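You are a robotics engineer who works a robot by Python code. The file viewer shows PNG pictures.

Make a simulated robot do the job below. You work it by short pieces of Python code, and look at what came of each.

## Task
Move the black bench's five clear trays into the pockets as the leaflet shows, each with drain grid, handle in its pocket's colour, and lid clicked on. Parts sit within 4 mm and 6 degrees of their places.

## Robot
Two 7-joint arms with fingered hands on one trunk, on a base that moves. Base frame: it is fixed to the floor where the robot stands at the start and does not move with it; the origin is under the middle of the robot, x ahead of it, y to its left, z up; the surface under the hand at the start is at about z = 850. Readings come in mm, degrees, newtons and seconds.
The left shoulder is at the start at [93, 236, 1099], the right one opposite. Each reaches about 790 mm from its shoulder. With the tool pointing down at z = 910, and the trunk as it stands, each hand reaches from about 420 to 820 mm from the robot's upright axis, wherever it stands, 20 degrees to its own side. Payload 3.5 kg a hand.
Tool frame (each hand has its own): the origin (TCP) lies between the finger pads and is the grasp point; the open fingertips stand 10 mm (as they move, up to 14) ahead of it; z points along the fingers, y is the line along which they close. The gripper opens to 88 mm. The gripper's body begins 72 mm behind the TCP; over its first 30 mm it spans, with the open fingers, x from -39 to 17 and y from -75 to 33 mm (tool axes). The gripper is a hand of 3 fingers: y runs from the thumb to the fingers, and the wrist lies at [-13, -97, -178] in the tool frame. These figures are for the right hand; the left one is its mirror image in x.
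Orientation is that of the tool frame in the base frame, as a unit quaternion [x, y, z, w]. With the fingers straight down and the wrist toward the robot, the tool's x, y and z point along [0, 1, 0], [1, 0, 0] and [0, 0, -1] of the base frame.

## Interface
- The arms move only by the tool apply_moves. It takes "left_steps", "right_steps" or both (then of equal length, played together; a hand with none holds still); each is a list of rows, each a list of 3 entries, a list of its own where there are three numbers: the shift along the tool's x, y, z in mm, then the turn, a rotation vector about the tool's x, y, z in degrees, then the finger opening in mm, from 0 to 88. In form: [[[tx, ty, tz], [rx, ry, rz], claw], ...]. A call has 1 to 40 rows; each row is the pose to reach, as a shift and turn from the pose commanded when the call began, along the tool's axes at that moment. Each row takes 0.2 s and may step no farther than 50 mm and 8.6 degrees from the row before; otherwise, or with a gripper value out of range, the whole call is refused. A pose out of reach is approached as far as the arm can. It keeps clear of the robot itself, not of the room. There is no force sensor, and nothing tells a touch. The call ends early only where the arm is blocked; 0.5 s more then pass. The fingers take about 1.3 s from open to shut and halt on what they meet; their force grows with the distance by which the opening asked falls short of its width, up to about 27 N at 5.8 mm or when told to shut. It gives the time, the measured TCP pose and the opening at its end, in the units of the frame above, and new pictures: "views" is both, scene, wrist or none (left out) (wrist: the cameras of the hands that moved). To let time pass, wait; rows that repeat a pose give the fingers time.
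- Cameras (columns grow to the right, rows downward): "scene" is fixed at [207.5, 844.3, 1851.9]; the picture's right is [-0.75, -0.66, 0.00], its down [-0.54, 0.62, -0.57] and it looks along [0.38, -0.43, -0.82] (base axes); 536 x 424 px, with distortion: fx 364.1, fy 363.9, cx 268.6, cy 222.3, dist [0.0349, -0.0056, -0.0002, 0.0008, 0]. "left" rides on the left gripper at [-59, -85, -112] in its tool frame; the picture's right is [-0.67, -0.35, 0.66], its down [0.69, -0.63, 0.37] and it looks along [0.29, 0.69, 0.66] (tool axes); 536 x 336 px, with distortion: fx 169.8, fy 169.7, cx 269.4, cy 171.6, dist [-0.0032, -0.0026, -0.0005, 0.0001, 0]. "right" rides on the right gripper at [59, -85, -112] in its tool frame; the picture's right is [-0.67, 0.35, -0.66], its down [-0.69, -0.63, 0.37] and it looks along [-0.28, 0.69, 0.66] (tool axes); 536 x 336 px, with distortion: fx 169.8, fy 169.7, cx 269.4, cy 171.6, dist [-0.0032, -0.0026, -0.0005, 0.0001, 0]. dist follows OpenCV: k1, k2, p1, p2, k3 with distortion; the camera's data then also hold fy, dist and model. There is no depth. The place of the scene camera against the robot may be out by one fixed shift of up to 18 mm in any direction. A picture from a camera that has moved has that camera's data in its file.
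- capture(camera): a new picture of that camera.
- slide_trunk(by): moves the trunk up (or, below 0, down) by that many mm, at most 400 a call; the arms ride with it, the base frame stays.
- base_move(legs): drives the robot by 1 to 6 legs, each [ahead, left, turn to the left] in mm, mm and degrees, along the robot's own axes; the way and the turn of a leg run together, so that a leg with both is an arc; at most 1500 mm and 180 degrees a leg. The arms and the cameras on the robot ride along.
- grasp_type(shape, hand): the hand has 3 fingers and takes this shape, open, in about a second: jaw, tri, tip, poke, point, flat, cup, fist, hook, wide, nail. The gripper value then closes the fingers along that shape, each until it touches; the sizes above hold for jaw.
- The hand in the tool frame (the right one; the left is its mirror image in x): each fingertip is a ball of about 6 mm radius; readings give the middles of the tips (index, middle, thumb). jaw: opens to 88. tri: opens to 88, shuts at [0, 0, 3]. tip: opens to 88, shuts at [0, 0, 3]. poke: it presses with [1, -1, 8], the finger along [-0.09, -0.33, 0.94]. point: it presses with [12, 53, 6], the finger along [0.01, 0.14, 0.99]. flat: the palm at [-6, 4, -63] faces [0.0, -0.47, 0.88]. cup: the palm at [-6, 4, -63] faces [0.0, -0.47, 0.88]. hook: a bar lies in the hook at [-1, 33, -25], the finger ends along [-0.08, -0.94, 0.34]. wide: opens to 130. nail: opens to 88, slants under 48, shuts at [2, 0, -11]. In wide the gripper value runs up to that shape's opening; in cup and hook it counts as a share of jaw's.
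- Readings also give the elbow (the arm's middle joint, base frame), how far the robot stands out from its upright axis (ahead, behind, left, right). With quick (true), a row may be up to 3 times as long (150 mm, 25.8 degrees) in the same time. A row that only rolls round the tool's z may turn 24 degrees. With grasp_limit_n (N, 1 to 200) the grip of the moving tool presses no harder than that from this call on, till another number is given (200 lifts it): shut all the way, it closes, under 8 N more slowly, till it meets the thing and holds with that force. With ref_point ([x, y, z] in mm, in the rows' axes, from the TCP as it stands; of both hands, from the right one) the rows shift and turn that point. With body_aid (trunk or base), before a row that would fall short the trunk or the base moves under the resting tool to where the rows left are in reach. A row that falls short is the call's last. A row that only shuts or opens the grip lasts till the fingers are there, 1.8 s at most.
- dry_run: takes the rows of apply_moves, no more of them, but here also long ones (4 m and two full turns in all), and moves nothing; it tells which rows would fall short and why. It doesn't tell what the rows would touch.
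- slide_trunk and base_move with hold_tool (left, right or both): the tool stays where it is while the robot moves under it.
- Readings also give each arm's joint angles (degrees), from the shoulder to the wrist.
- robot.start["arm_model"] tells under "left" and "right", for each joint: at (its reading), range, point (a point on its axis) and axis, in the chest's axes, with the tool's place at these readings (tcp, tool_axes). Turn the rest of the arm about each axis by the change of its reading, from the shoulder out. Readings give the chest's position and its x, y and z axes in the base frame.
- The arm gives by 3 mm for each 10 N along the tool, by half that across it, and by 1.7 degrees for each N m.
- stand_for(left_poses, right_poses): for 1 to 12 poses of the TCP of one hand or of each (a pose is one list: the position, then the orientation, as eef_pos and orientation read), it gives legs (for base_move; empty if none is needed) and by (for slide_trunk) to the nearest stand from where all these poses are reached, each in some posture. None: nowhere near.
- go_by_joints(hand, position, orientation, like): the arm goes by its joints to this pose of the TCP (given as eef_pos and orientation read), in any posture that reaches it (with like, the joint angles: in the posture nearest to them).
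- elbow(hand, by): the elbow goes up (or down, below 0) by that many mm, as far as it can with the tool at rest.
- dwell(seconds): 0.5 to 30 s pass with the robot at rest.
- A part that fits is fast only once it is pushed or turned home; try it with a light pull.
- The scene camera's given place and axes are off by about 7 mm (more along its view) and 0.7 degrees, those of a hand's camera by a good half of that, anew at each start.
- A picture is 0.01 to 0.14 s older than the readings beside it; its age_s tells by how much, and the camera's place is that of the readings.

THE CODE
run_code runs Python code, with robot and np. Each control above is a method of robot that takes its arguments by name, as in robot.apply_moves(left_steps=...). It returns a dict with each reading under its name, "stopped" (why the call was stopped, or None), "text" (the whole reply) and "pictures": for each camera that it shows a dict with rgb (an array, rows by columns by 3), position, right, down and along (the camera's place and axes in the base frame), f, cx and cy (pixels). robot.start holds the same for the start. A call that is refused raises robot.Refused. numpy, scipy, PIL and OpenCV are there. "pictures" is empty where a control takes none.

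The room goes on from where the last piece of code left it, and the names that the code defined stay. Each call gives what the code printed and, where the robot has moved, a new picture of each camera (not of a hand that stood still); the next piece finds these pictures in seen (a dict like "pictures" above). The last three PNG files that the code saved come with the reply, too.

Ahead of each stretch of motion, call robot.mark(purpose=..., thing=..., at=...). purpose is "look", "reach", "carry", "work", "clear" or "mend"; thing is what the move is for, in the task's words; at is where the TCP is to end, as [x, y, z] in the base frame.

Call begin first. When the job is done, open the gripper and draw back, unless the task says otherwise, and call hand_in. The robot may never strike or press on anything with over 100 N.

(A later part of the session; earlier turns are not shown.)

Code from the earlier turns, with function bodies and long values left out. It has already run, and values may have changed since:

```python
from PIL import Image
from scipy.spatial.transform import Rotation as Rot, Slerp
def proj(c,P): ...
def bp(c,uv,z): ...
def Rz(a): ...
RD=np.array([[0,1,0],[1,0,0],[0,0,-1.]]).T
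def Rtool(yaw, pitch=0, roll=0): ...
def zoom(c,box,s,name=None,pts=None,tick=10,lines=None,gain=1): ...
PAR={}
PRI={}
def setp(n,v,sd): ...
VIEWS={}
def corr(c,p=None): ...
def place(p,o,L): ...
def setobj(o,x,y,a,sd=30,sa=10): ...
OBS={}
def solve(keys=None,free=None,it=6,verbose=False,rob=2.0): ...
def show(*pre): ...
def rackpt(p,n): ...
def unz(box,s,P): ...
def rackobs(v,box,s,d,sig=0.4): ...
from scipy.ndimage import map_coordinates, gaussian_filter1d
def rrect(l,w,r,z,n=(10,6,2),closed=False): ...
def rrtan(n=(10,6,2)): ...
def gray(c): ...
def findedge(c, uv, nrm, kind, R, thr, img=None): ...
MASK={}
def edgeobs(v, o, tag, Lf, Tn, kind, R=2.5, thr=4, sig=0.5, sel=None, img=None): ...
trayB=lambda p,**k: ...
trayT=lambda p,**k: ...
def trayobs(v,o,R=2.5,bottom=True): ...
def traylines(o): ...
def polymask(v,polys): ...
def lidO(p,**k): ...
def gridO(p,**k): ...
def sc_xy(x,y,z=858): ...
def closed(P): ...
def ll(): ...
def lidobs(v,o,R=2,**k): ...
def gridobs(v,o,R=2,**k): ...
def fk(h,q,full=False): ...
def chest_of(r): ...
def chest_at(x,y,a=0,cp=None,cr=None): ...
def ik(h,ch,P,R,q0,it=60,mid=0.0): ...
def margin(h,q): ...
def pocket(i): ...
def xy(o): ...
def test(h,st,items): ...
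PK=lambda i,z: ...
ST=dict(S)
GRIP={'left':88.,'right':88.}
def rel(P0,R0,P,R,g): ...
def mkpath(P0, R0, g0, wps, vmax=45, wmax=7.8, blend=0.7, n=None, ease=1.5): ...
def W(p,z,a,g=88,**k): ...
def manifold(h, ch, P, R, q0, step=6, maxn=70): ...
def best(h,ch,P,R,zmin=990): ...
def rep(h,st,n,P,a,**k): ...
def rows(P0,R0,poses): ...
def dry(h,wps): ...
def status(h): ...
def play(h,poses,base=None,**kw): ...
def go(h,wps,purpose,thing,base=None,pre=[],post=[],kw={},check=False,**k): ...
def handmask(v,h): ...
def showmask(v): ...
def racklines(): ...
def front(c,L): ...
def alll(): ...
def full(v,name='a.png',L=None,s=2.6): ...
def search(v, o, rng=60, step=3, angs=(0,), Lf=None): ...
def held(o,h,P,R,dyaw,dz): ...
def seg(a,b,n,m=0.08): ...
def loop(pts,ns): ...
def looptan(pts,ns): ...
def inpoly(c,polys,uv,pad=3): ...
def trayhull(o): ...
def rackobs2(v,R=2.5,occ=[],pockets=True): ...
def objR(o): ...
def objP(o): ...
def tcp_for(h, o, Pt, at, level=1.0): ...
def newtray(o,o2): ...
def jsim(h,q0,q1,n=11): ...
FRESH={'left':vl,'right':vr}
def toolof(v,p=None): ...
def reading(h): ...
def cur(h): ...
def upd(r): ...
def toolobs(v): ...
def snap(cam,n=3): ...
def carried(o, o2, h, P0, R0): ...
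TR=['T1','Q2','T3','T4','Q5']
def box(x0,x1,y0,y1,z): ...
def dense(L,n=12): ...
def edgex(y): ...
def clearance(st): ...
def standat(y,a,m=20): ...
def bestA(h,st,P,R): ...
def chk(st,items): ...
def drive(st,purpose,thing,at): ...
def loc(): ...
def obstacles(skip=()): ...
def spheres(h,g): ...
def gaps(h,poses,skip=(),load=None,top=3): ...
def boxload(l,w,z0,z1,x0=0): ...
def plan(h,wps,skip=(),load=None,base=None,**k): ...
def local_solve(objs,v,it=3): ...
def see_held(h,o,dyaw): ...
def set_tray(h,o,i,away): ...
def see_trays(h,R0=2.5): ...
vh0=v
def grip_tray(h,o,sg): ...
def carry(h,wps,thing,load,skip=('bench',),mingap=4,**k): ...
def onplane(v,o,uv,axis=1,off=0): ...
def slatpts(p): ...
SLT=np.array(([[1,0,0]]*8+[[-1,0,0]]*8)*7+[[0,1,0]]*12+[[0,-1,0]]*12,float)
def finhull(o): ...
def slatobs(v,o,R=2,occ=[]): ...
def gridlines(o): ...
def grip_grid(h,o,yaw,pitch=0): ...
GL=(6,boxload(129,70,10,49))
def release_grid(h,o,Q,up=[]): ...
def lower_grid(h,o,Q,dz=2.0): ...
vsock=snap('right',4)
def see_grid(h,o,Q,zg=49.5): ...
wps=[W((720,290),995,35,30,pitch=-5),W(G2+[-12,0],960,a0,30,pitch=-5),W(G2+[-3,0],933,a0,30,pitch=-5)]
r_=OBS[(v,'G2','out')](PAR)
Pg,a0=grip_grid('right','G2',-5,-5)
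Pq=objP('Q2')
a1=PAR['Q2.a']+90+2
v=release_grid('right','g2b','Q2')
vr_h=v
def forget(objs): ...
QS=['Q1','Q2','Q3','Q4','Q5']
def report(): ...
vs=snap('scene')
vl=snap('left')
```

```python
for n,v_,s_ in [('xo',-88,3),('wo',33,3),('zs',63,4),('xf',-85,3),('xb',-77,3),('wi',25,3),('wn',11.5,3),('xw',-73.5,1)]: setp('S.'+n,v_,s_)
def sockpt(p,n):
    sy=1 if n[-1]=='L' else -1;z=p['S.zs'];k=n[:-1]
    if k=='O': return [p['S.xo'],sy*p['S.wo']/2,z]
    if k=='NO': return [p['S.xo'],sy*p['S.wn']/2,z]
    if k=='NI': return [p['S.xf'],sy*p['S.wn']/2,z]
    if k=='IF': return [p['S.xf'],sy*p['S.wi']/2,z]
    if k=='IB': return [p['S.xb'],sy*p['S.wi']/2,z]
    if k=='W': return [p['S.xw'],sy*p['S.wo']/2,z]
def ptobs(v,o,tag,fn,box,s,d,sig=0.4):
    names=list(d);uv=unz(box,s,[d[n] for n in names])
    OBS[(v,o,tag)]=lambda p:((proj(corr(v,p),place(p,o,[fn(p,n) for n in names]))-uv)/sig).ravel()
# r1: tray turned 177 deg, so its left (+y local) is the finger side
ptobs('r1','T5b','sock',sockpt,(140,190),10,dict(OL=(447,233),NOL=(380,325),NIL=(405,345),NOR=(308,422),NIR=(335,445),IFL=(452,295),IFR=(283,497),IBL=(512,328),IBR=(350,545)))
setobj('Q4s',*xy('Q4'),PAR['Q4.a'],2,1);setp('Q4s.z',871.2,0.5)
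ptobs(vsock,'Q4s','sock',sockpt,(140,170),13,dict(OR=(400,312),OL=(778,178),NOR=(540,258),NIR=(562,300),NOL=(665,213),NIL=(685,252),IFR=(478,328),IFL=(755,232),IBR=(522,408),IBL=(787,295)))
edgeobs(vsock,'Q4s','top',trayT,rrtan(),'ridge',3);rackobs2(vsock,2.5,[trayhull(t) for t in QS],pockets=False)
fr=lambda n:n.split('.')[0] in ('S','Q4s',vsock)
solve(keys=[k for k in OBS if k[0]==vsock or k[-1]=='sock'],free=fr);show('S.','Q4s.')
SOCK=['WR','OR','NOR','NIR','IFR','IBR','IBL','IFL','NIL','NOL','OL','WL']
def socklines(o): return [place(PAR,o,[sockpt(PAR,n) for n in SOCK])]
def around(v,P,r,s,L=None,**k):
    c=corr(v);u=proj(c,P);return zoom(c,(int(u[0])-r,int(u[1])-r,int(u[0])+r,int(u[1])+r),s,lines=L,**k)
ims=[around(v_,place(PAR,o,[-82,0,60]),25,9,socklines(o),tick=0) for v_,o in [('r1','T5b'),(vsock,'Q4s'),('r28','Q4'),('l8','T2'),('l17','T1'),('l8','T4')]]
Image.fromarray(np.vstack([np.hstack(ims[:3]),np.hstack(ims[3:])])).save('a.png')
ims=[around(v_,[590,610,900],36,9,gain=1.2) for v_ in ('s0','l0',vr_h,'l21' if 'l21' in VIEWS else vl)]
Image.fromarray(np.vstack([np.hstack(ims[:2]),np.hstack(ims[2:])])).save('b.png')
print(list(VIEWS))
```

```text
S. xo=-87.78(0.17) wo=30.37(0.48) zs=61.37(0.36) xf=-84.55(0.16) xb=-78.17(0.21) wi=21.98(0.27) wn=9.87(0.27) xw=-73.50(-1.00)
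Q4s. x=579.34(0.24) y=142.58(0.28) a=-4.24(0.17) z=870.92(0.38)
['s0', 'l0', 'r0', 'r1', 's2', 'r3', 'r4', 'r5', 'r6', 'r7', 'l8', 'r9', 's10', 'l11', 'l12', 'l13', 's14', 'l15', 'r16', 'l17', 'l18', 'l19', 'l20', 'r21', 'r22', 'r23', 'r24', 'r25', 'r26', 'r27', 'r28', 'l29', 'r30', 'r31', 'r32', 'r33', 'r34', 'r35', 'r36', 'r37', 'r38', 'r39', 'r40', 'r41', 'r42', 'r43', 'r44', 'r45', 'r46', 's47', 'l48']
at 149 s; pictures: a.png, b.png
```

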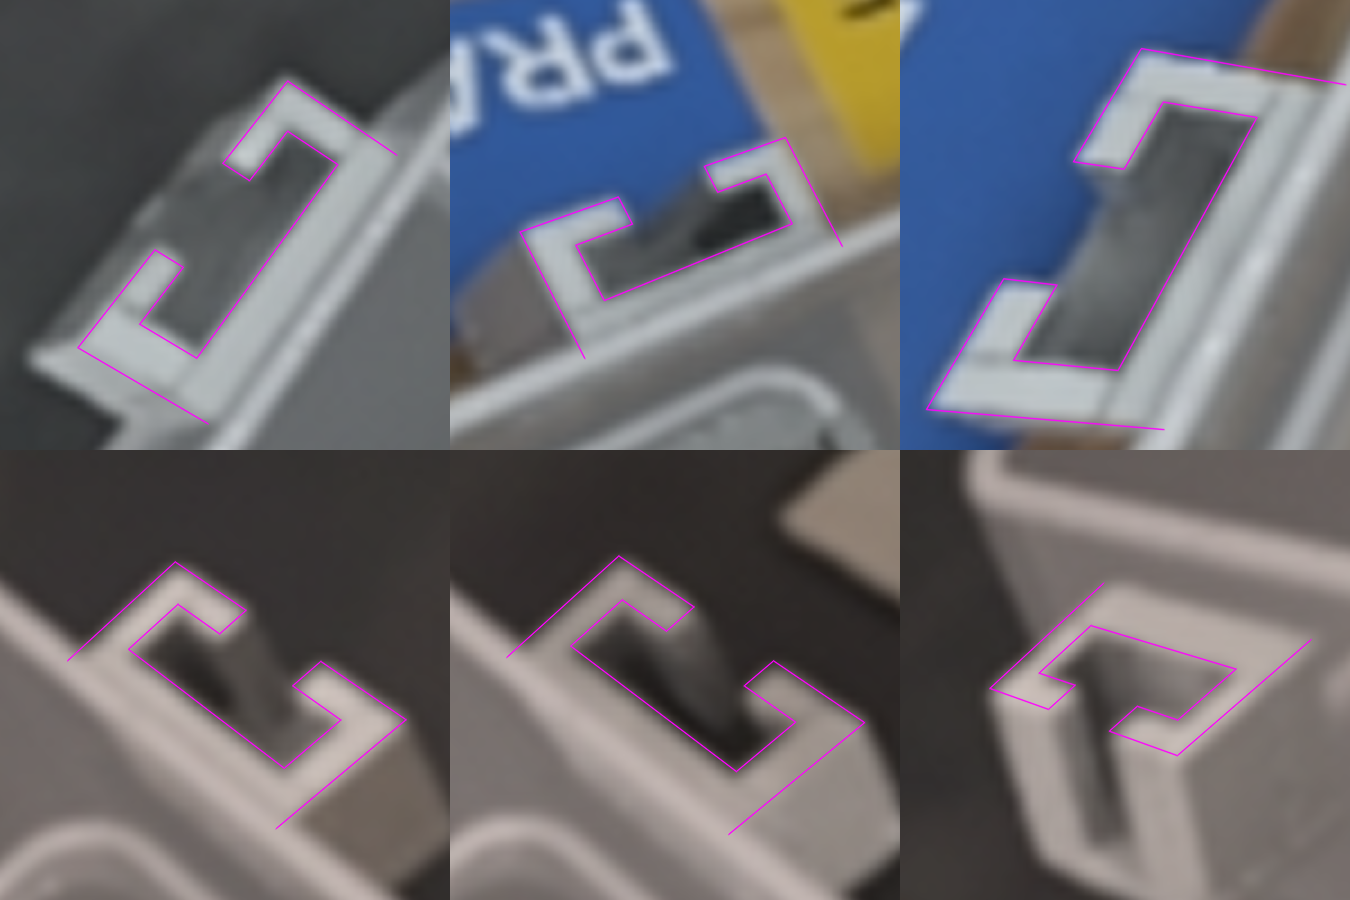

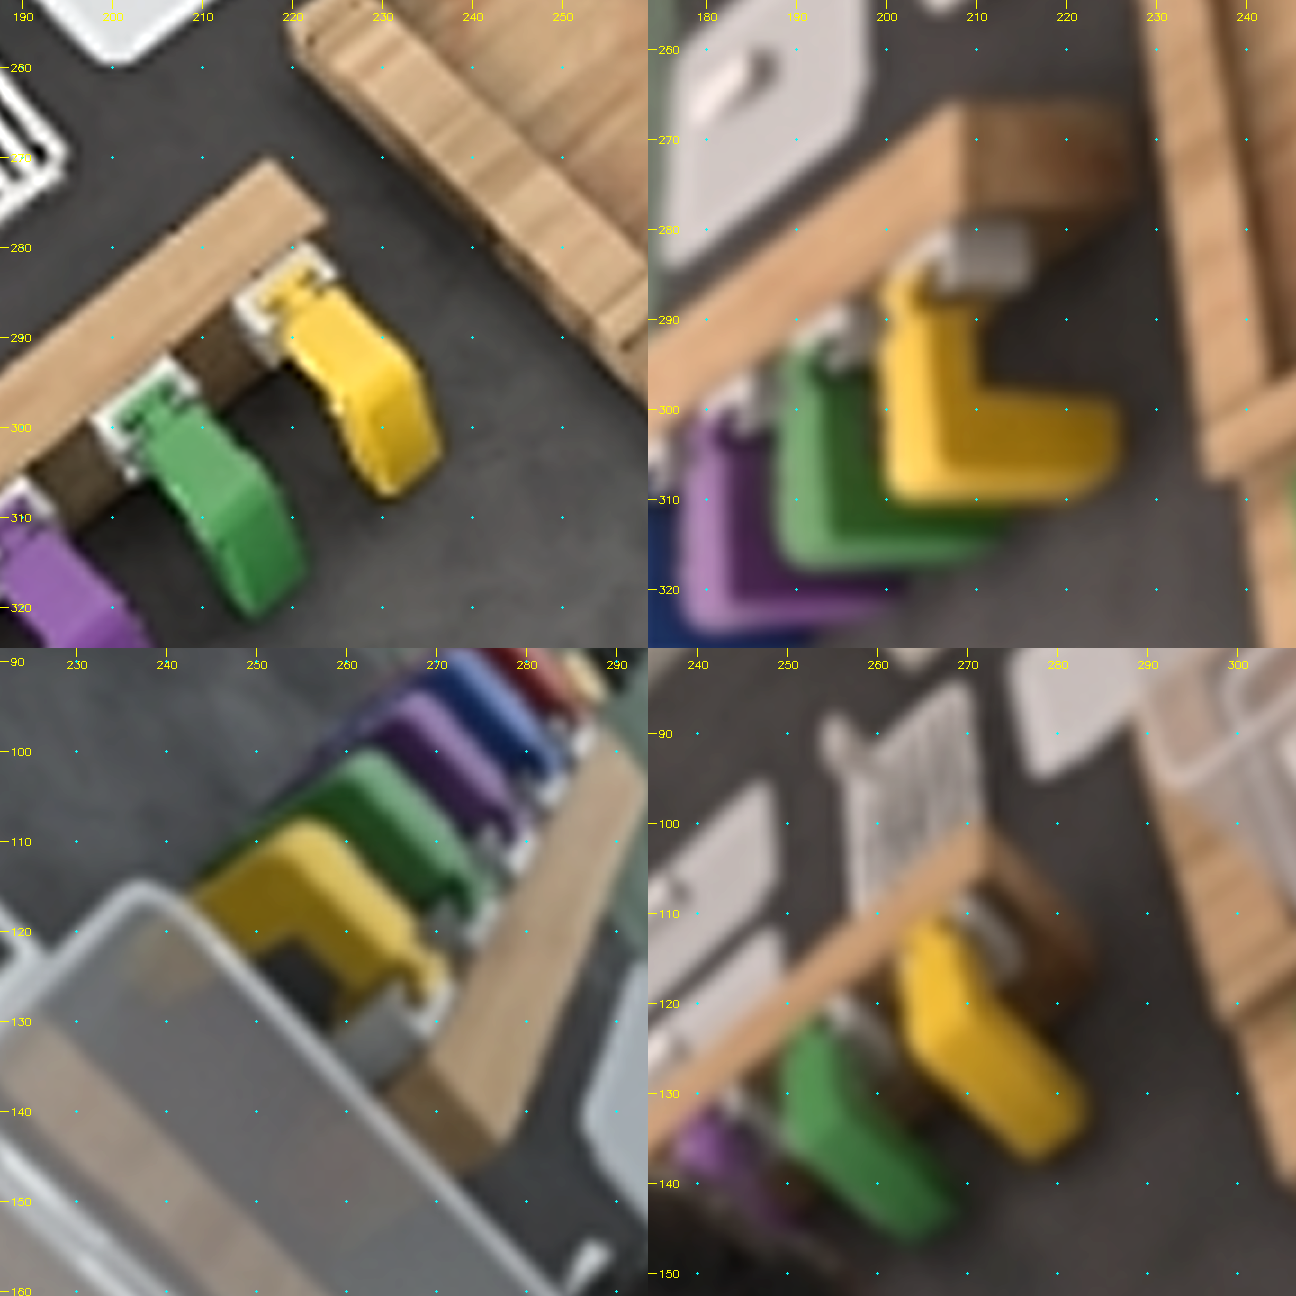

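```python
cs=corr('s0')
HX={}
for n,q in dict(red=(228,790),blue=(412,640),purple=(583,500),green=(745,367),yellow=(903,232)).items():
    HX[n]=bp(cs,unz((130,262),10,q),916);print(n,HX[n].round(1))
def grasp_at(Ptongue,a=-4.4): return np.array(Ptongue)+Rz(a)@[-20,0,-8]
SK=lambda i:place(PAR,f'Q{i}',[-81.4,0,66])
its=[('left','red',grasp_at(HX['red']),-94),('left','redhi',grasp_at(HX['red'])+[0,0,50],-94),('left','yellow',grasp_at(HX['yellow']),-94),('left','S1',grasp_at(SK(1)),-94),('left','S2',grasp_at(SK(2)),-94),('left','S4',grasp_at(SK(4)),-94),('left','S5',grasp_at(SK(5)),-94),('left','S5hi',grasp_at(SK(5))+[0,0,45],-94),('left','G1',[*xy('G1'),903],-97,-5),('left','L1',[*xy('L1'),872],-4),('left','L2',[*xy('L2'),872],-4),('left','L3',[*xy('L3'),872],-4)]
for st in [(100,330,-4),(100,380,-15),(130,330,-15),(60,370,-25)]: chk(st,its)
```

```text
red [622.1 834.9 916. ]
blue [617.1 779.  916. ]
purple [612.2 724.4 916. ]
green [607.5 670.1 916. ]
yellow [603.9 613.6 916. ]
stand [100 330  -4] clear 114
    left red m8 ([105, 84, -135, 50, -156, -108, -92], [383, 796, 1172])
    left redhi m9 ([114, 85, -138, 49, -155, -115, -84], [376, 795, 1193])
    left yellow m20 ([41, 73, -16, 98, 144, -105, -29], [345, 821, 1024])
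    left S1 m18 ([47, 68, -21, 126, 131, -93, -3], [372, 802, 1013])
    left S2 m18 ([65, 55, -41, 126, 117, -86, 12], [444, 733, 1018])
    left S4 m44 ([91, 22, -63, 100, 101, -75, 26], [509, 529, 1058])
    left S5 m30 ([121, 7, -91, 75, 123, -43, 9], [471, 417, 1176])
    left S5hi m32 ([124, 9, -88, 75, 128, -48, 8], [467, 421, 1200])
    left G1 m-99 None
    left L1 m-99 None
    left L2 m62 ([56, 75, -39, 64, 99, -62, 15], [378, 808, 1056])
    left L3 m58 ([68, 51, -45, 86, 72, -85, 69], [458, 711, 1013])
stand [100 380 -15] clear 94
    left red m3 ([9, 78, 22, 70, 161, -137, -39], [347, 868, 1030])
    left redhi m17 ([-25, 130, -17, 66, -142, -103, -97], [386, 803, 1239])
    left yellow m23 ([16, 75, 8, 110, 141, -102, -22], [366, 856, 1013])
    left S1 m10 ([33, 72, -9, 134, 126, -90, 6], [416, 825, 1011])
    left S2 m12 ([60, 60, -35, 132, 111, -86, 23], [497, 741, 1015])
    left S4 m43 ([82, 22, -53, 101, 94, -88, 35], [534, 516, 1014])
    left S5 m35 ([117, 12, -90, 75, 115, -45, 19], [501, 419, 1168])
    left S5hi m37 ([123, 14, -91, 75, 124, -47, 16], [492, 421, 1202])
    left G1 m28 ([71, 54, -12, 30, 135, -133, -45], [526, 701, 1049])
    left L1 m29 ([81, 70, -86, 31, 135, -51, -5], [508, 744, 1093])
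    left L2 m63 ([21, 79, -2, 81, 91, -68, 28], [380, 853, 1031])
    left L3 m47 ([61, 63, -43, 97, 73, -88, 81], [495, 749, 1026])
stand [130 330 -15] clear 61
    left red m1 ([-34, 112, 5, 61, -163, -105, -91], [381, 806, 1177])
    left redhi m20 ([-22, 127, -25, 61, -139, -111, -99], [405, 768, 1229])
    left yellow m18 ([0, 74, 23, 111, 146, -107, -26], [350, 824, 1013])
    left S1 m9 ([-55, 108, 61, 135, 138, -51, -32], [371, 807, 1184])
    left S2 m2 ([48, 68, -24, 142, 116, -86, 22], [488, 739, 1013])
    left S4 m28 ([83, 32, -57, 116, 95, -84, 43], [576, 512, 1032])
    left S5 m44 ([118, 21, -91, 94, 102, -43, 34], [547, 407, 1187])
    left S5hi m46 ([123, 23, -89, 94, 112, -45, 31], [539, 413, 1217])
    left G1 m22 ([61, 59, -3, 40, 142, -141, -37], [530, 691, 1028])
    left L1 m34 ([78, 43, 87, 36, -5, -84, -28], [563, 629, 1040])
    left L2 m65 ([8, 82, 8, 79, 97, -64, 19], [378, 821, 1045])
    left L3 m38 ([49, 70, -33, 106, 74, -88, 79], [488, 743, 1022])
stand [ 60 370 -25] clear 117
    left red m25 ([-39, 119, -14, 54, -139, -106, -100], [402, 779, 1191])
    left redhi m25 ([-11, 121, -36, 55, -139, -113, -93], [391, 778, 1212])
    left yellow m19 ([-7, 77, 28, 104, 145, -102, -30], [348, 829, 1030])
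    left S1 m16 ([-48, 105, 53, 128, 139, -53, -31], [369, 809, 1174])
    left S2 m11 ([40, 70, -15, 133, 117, -87, 17], [465, 736, 1012])
    left S4 m36 ([75, 37, -47, 108, 97, -89, 35], [533, 515, 1010])
    left S5 m53 ([112, 30, -91, 86, 109, -46, 23], [514, 418, 1168])
    left S5hi m54 ([109, 31, -79, 85, 110, -59, 26], [519, 424, 1161])
    left G1 m-99 None
    left L1 m-99 None
    left L2 m69 ([7, 74, 22, 71, 91, -74, 19], [380, 808, 1012])
    left L3 m49 ([43, 70, -22, 95, 73, -88, 74], [472, 726, 1012])
at 149 s; pictures: none, as the robot has not moved
```

```python
print(Rtool(-94,0,15)[:,2],Rtool(-94,0,-15)[:,2])
def bestA2(h,st,P,R,zmin=1020):
    res=(-99,None,None)
    for q,pts in manifold(h,chest_at(*st),P,R,[70,60,-30,80,130,-100,0],step=8,maxn=14):
        if pts[3][2]<zmin or q[3]<0 or q[5]>0 or q[4]<0: continue
        m=margin(h,q)
        if m>res[0]:res=(m,q,pts[3])
    return res
T={'red':grasp_at(HX['red']),'redhi':grasp_at(HX['red'])+[0,0,45],'yel':grasp_at(HX['yellow']),'S1':grasp_at(SK(1)),'S2':grasp_at(SK(2)),'S3':grasp_at(SK(3)),'S5':grasp_at(SK(5)),'S5hi':grasp_at(SK(5))+[0,0,45]}
for st in [(120,400,-4),(120,430,-4),(150,420,-4),(100,420,-12),(130,440,-12),(160,400,5)]:
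    for roll in (0,15):
        print(st,roll,' '.join('%s %.0f'%(n,bestA2('left',st,P,Rtool(-94,0,roll))[0]) for n,P in T.items()),'| G1 %.0f L1 %.0f'%(bestA2('left',st,[*xy('G1'),903],Rtool(-97,-5))[0],bestA2('left',st,[*xy('L1'),872],Rtool(-4))[0]))
```

```text
[ 0.25818857 -0.0180543  -0.96592583] [-0.25818857  0.0180543  -0.96592583]
(120, 400, -4) 0 red 7 redhi -0 yel 27 S1 14 S2 20 S3 35 S5 15 S5hi 17 | G1 -99 L1 24
(120, 400, -4) 15 red 16 redhi 12 yel 25 S1 4 S2 11 S3 26 S5 16 S5hi 19 | G1 -99 L1 24
(120, 430, -4) 0 red 10 redhi 3 yel 30 S1 15 S2 24 S3 40 S5 5 S5hi 6 | G1 23 L1 34
(120, 430, -4) 15 red 19 redhi 14 yel 23 S1 5 S2 14 S3 32 S5 8 S5hi 11 | G1 23 L1 34
(150, 420, -4) 0 red 8 redhi 1 yel 27 S1 8 S2 17 S3 33 S5 10 S5hi 12 | G1 27 L1 51
(150, 420, -4) 15 red 17 redhi 13 yel 17 S1 -1 S2 8 S3 25 S5 11 S5hi 14 | G1 27 L1 51
(100, 420, -12) 0 red 7 redhi 0 yel 27 S1 12 S2 18 S3 33 S5 22 S5hi 23 | G1 30 L1 36
(100, 420, -12) 15 red 16 redhi 12 yel 23 S1 2 S2 9 S3 25 S5 23 S5hi 25 | G1 30 L1 36
(130, 440, -12) 0 red 8 redhi 1 yel 25 S1 7 S2 15 S3 32 S5 17 S5hi 19 | G1 23 L1 57
(130, 440, -12) 15 red 18 redhi 13 yel 15 S1 -3 S2 6 S3 25 S5 17 S5hi 20 | G1 23 L1 57
(160, 400, 5) 0 red 8 redhi 1 yel 29 S1 14 S2 21 S3 37 S5 3 S5hi 5 | G1 24 L1 33
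(160, 400, 5) 15 red 18 redhi 13 yel 22 S1 4 S2 12 S3 28 S5 5 S5hi 8 | G1 24 L1 33
at 149 s; pictures: none, as the robot has not moved
```

```python
print('yellow cloth foot',bp(cs,[(478,85),(497,95),(415,65)],853).round())
wps=[W((640,200),1060,75,30),W((700,-60),1085,55,30)]
plan('right',wps)
go('right',wps,'clear','drain grid',check=True);print(ST['right_elbow'])
r=drive((120,490,-8),'reach','drain grid',[*xy('G1').round(),935]);print(ST['left_elbow'],ST['right_elbow'])
G1=xy('G1');a0=PAR['G1.a']-90;Pq=objP('Q1')
print(dry('left',[W((680,660),1020,-70),W(G1,935,a0,pitch=-5),W(G1,903,a0,pitch=-5),W(G1,960,a0,pitch=-5),W((700,560),1010,a0,pitch=-5),W(Pq,1002,-96,pitch=-5),W(Pq,922,-96,pitch=-5)]))
for n,i in (('green',1),('red',2),('yellow',3),('blue',4),('purple',5)):
    g=grasp_at(HX[n]);s=grasp_at(SK(i))
    print(n,dry('left',[W(g,960,-94.4),W(g,g[2],-94.4),W(g,g[2]+45,-94.4),W(g+[-90,-20,0],980,-94.4),W(s,975,-94.4),W(s,s[2]-8,-94.4)]))
```

```text
yellow cloth foot [[ 466. -828.  853.]
 [ 375. -812.  853.]
 [ 749. -788.  853.]]
12 rows every row is in reach [('Q2', (np.float64(44.9), 0, 8)), ('Q3', (np.float64(56.8), 0, 8)), ('F2f', (np.float64(59.8), 0, 0))]
right pos [ 702.   -58.6 1085.6] yaw 55.3 z-axis [-0.001 -0.002 -1.   ] gap 28.3 q [-5, 78, 64, 114, 140, -125, 48] stopped None t 151.8
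[541.4, -301.9, 1050.4]
leg [130. 439.] -> [119.1, 492.9, -8.0] stopped None clear 100
left pos [ 577.7  711.6 1057.4] yaw -36.2 z-axis [ 0.001 -0.006 -1.   ] gap 95.9 q [38, 97, 4, 127, 125, -86, 48] stopped None t 155.0
right pos [ 394.9  -22.7 1084.7] yaw 4.1 z-axis [-0.003 -0.003 -1.   ] gap 28.3 q [-5, 78, 64, 114, 140, -125, 49] stopped None t 155.0
[339.5, 995.8, 1141.9] [103.6, -50.6, 1050.0]
every row is in reach
green every row is in reach
red every row is in reach
yellow every row is in reach
blue every row is in reach
purple left hand would fall short: row 5, 6 (row 5: the arm would meet the robot's body; short by 89.0 mm and 0.0 degrees; no clear posture reaches the last pose from here; it does with the base 0.0 mm ahead and -100.0 to the left; with body_aid the robot looks for a place from which the rows are in reach)
at 155 s; pictures: scene, right, left
```

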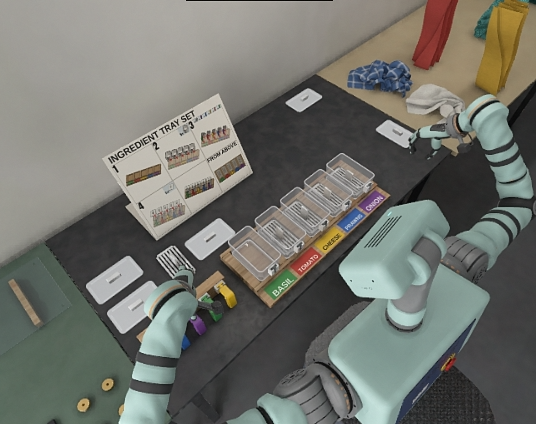

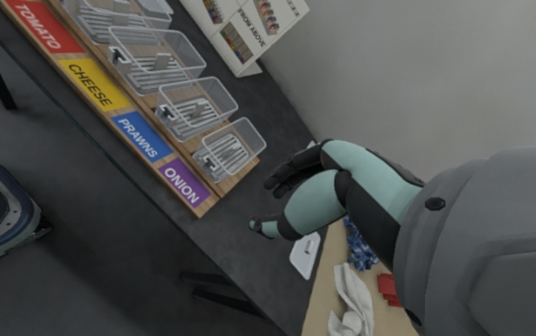

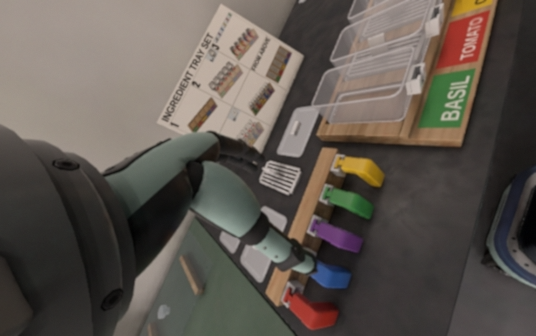

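```python
vh1=snap('left',5);vo1=snap('right',4)
robot.mark(purpose='reach',thing='drain grid',at=[*map(float,G1),935.])
upd(robot.grasp_type(shape='jaw',hand='left'));GRIP['left']=88
wps=[W(G1+[-30,15],985,a0+10,34,pitch=-5),W(G1,933,a0,30,pitch=-5)]
plan('left',wps)
go('left',wps,'reach','drain grid',check=True);print(ST['left_elbow'])
v=snap('left');vh2=v
for R_ in (3,2): gridobs(v,'G1',R_);lidobs(v,'L3',R_);local_solve(['G1','L3'],v)
full(v,'a.png');r_=OBS[(v,'G1','out')](PAR);print(len(r_),np.median(np.abs(r_)))
zoom(corr(vh1),(270,135,400,336),6,'b.png',gain=1.2);
```

```text
10 rows every row is in reach [('G1f', (np.float64(21.6), 9, 8)), ('G1', (np.float64(61.3), 9, 8)), ('bench', (np.float64(69.3), 9, 8))]
left pos [781.5 641.3 932.7] yaw -96.8 z-axis [-0.009 -0.08  -0.997] gap 29.9 q [77, 43, -24, 46, 133, -120, -33] stopped None t 159.0
[526.2, 796.5, 1042.4]
28 0.15228736862164766
at 159 s; pictures: scene, left, a.png, b.png
```

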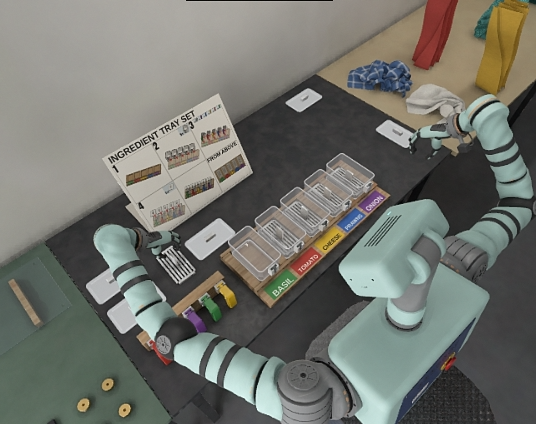

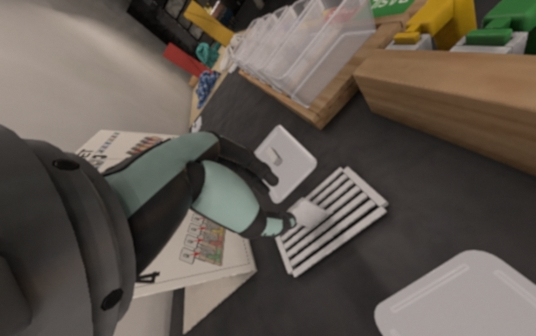

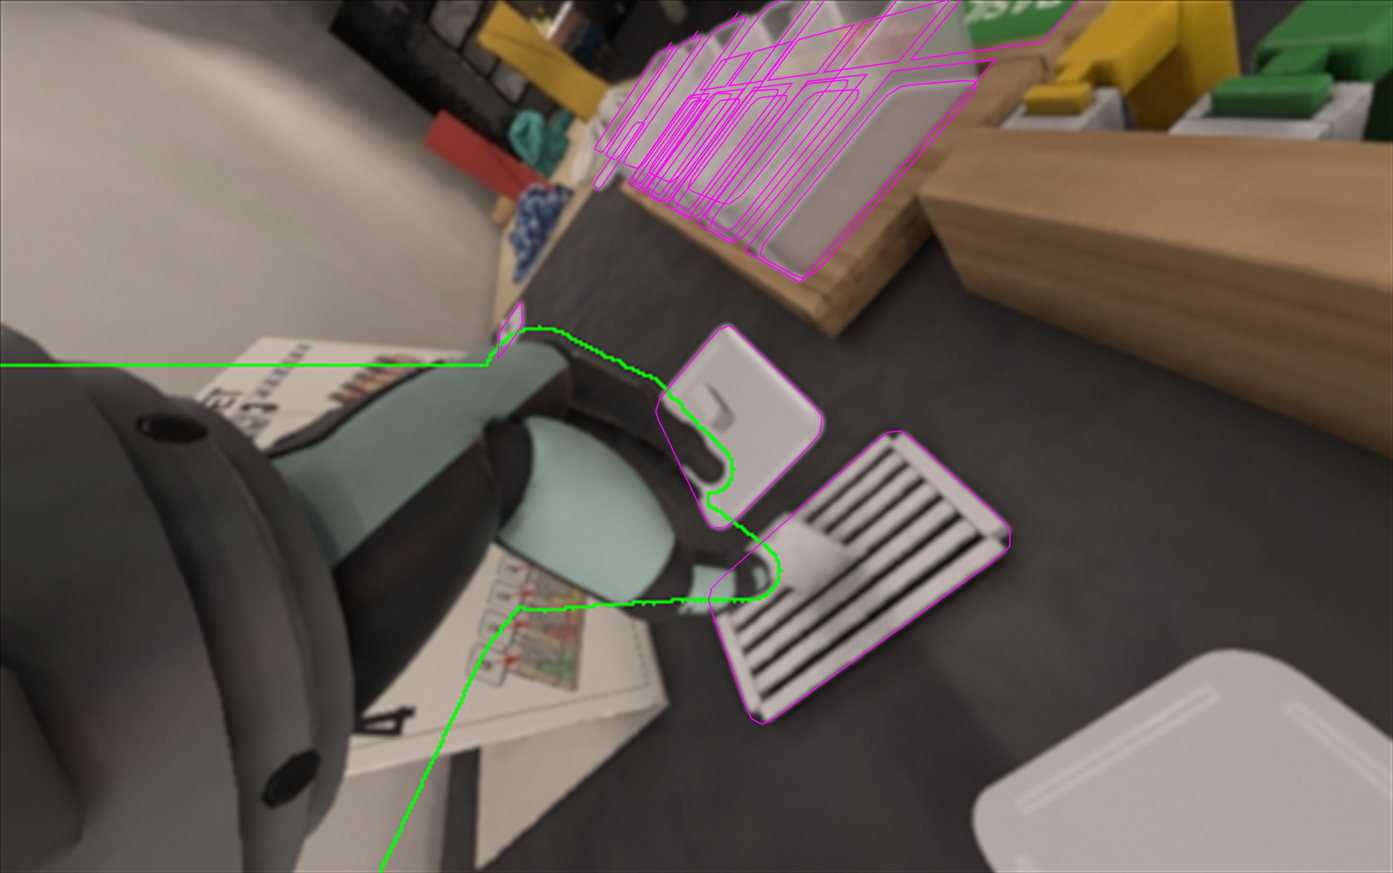

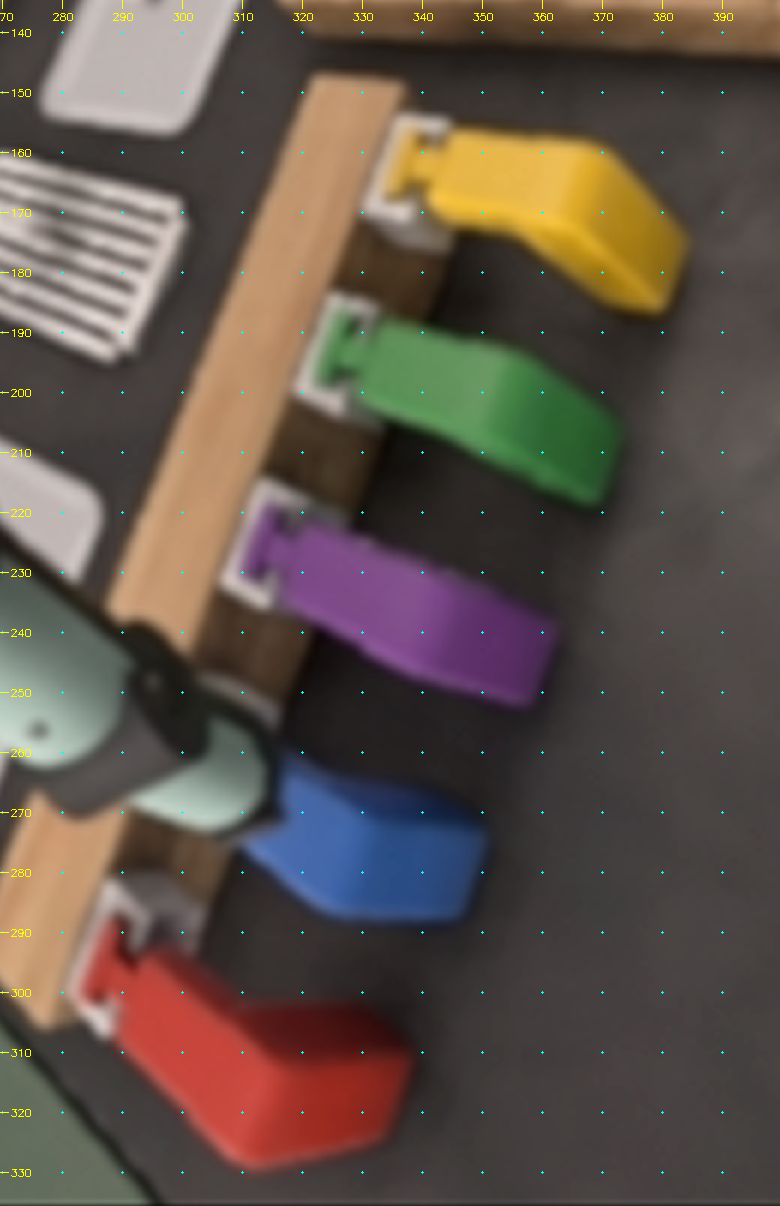

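```python
Pg,a0=grip_grid('left','G1',-97,-5);Pq=objP('Q1');a1=PAR['Q1.a']-90;print(ST['left_elbow'])
carry('left',[W(Pg+[-3,0,0],965,a0,0,pitch=-5),W((700,560),1010,a0,0,pitch=-5),W(Pq+[15,15,0],1010,a1,0,pitch=-5),W(Pq,1002,a1,0,pitch=-5)],'drain grid',GL,skip=('bench',));print(ST['left_elbow'])
def see_grid(h,o,Q,zg=49.5):
    v=snap(h);P,R=cur(h);sx=1 if h=='right' else -1
    Ro=R@RD.T@Rz(-sx*90)@Rot.from_euler('x',-sx*5.5,degrees=True).as_matrix()
    a=np.degrees(np.arctan2(Ro[1,0],Ro[0,0]));rv=np.degrees(Rot.from_matrix(Rz(-a)@Ro).as_rotvec());c=P+R@[-sx*1.0,-5,48]
    setobj(o,c[0],c[1],a,3,3);setp(o+'.z',c[2],2.5);setp(o+'.rx',rv[0],3);setp(o+'.ry',rv[1],3)
    QQ=[t for t in TR if t[0]=='Q']
    for R_ in (3,2.5,2,2):
        rackobs2(v,2,[trayhull(t) for t in QQ],pockets=False);slatobs(v,o,R_)
        for t in QQ: edgeobs(v,t,'top',trayT,rrtan(),'ridge',2.5,sel=~inpoly(corr(v),[place(PAR,o,gridO(PAR)),finhull(o)],proj(corr(v),place(PAR,t,trayT(PAR))),1))
        local_solve([o],v)
    show(o+'.',Q+'.',v+'.');c=corr(v);zoom(c,(110,60,430,336),4.2,'a.png',lines=front(c,gridlines(o)+traylines(Q)[1:2]),tick=0);return v
v=see_grid('left','g1','Q1')
```

```text
G1. x=781.97(0.21) y=640.35(0.14) a=-6.95(0.17)
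l51. t0=-0.36(0.46) r0=0.10(0.10) t1=0.18(0.42) r1=-0.07(0.10) t2=-0.16(0.35) r2=-0.11(0.12)
left pos [780.4 640.6 902.4] yaw -96.9 z-axis [-0.012 -0.091 -0.996] gap 0.5 q [74, 41, -23, 46, 131, -117, -37] stopped None t 161.4
[[-4.5, 6.6, 2.9], [10.1, 6.7, 4.3], [0.2, -8.9, 2.7]]
[525.4, 796.8, 1025.8]
9 rows every row is in reach [('Q1', (np.float64(7.2), 8, 19)), ('Q1s', (np.float64(15.4), 8, 21)), ('L3', (np.float64(19.2), 0, 77))]
left pos [ 604.2  473.3 1005.3] yaw -94.2 z-axis [-0.01  -0.096 -0.995] gap 0.1 q [73, 44, -30, 104, 124, -100, 12] stopped None t 163.7
[520.8, 810.1, 1021.8]
g1. x=604.16(0.25) y=469.16(0.59) a=-3.53(0.52) z=954.82(0.80) rx=-0.33(0.75) ry=-2.04(0.85)
Q1. x=604.15(0.27) y=472.63(0.21) a=-4.22(0.26) z=870.95(0.28)
l52. t0=-0.45(0.30) r0=-0.02(0.04) t1=-0.38(0.25) r1=-0.07(0.05) t2=0.48(0.19) r2=0.01(0.06)
at 164 s; pictures: scene, left, a.png
```

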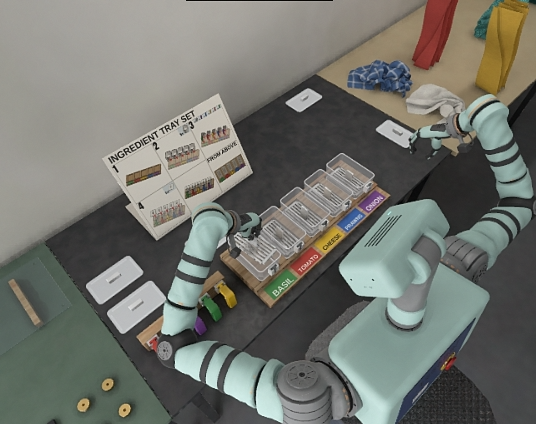

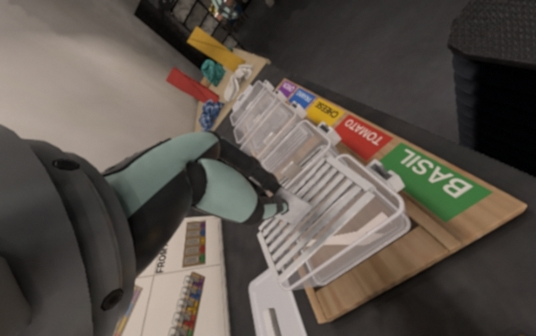

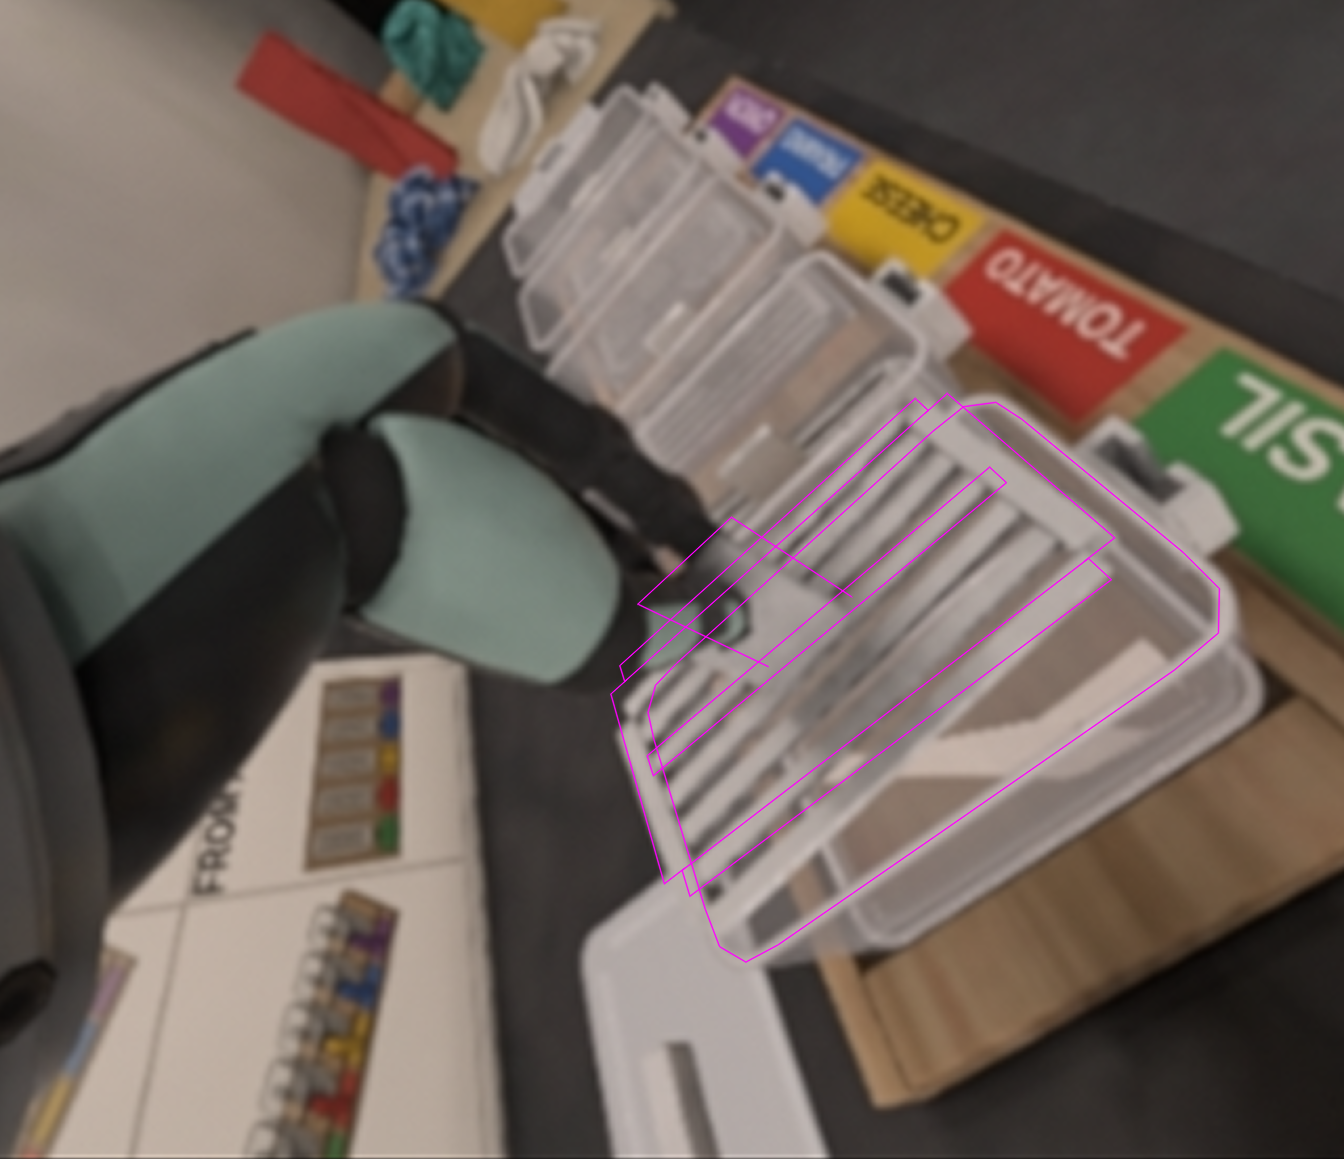

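```python
from scipy.ndimage import gaussian_filter
def edgescore(v,o,L,Tn,img,sign=-1,sel=None):
    c=corr(v);uv=proj(c,place(PAR,o,L));t=proj(c,place(PAR,o,L+0.3*Tn))-uv;t/=np.linalg.norm(t,axis=1,keepdims=True);n=np.c_[-t[:,1],t[:,0]]
    f=lambda q:map_coordinates(img,[q[:,1],q[:,0]],order=1,mode='nearest')
    d=np.clip(sign*(f(uv+n)-f(uv-n)),-25,25)
    if v in MASK:
        ii=np.clip(np.round(uv).astype(int),0,[535,335]);d[MASK[v][ii[:,1],ii[:,0]]]=0
    return d.mean()
def gridsearch(v,o):
    img=gaussian_filter(VIEWS[v]['rgb'][...,2].astype(float),0.7);L=slatpts(PAR);base={k:PRI[o+'.'+k][0] for k in ('x','y','z','a','rx','ry')};res=[]
    for da in np.arange(-12,12.1,1.5):
        for dy in np.arange(-5,5.1,1.25):
            for dx in (-3,0,3):
                for k in base: PAR[o+'.'+k]=base[k]
                PAR[o+'.a']+=da;PAR[o+'.y']+=dy;PAR[o+'.x']+=dx;res.append((edgescore(v,o,L,SLT,img),da,dy,dx))
    res.sort(reverse=True);print(np.round(res[:3],1).tolist());_,da,dy,dx=res[0]
    for k in base: PAR[o+'.'+k]=base[k]
    PAR[o+'.a']+=da;PAR[o+'.y']+=dy;PAR[o+'.x']+=dx;PRI[o+'.a']=(PAR[o+'.a'],3)
    for R_ in (2.5,2,2): slatobs(v,o,R_);local_solve([o],v)
gridsearch(v,'g1');show('g1.')
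c=corr(v);zoom(c,(110,60,430,336),4.2,'a.png',lines=front(c,gridlines('g1')+traylines('Q1')[1:2]),tick=0);
```

```text
[[17.1, 6.0, 0.0, 0.0], [15.6, 7.5, 0.0, 0.0], [14.8, 6.0, 1.2, 0.0]]
g1. x=605.81(0.24) y=474.37(0.61) a=1.61(0.43) z=955.94(0.81) rx=-0.09(0.65) ry=0.90(0.67)
at 164 s; pictures: a.png
```

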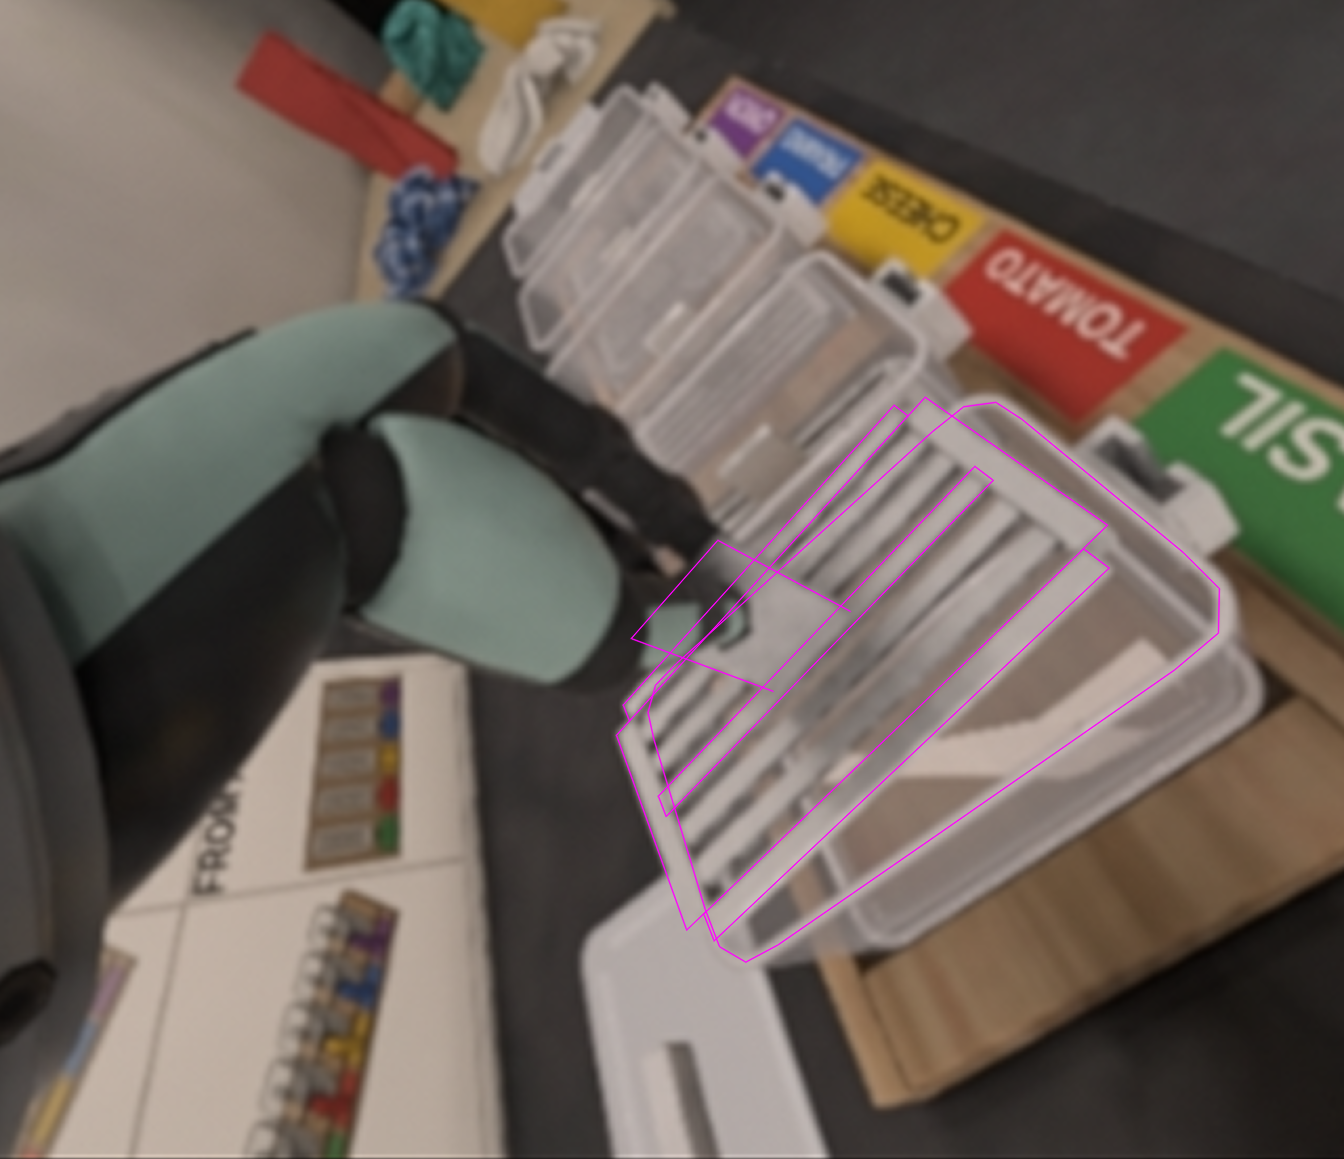

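```python
P0_,R0_=cur('left');vkeep=FRESH['left']
robot.mark(purpose='carry',thing='drain grid',at=[*map(float,objP('Q1')[:2].round(1)),923.])
upd(robot.elbow(hand='left',by=90));status('left');print(ST['left_elbow'])
FRESH['left']=vkeep
v=lower_grid('left','g1','Q1',2.5);print(ST['left_elbow'])
v=release_grid('left','g1b','Q1');print(ST['left_elbow'])
```

```text
left pos [ 604.2  473.4 1004.9] yaw -94.2 z-axis [-0.01  -0.098 -0.995] gap 0.1 q [88, 59, -56, 104, 130, -73, -3] stopped None t 164.8
[515.1, 846.4, 1114.8]
left pos [600.3 471.7 924.3] yaw -100.1 z-axis [-0.002 -0.092 -0.996] gap 0.1 q [78, 55, -56, 104, 124, -70, -13] stopped None t 166.8
g1b. x=603.56(0.27) y=471.16(0.66) a=-7.12(0.46) z=873.44(0.86) rx=-1.02(0.67) ry=-0.29(0.72)
Q1. x=604.15(0.27) y=472.63(0.21) a=-4.22(0.26) z=870.95(0.28)
[512.6, 843.6, 1059.1]
left pos [600.3 472.8 983. ] yaw -100.1 z-axis [-0.002 -0.092 -0.996] gap 22.0 q [85, 56, -54, 104, 131, -75, -9] stopped None t 168.9
F1. x=604.14(0.33) y=471.70(0.68) a=-6.94(0.47) z=874.07(1.21) rx=-0.62(0.91) ry=-0.55(1.01)
Q1. x=604.15(0.27) y=472.63(0.21) a=-4.22(0.26) z=870.95(0.28)
[517.1, 841.4, 1092.9]
at 169 s; pictures: scene, left, b.png, a.png
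```

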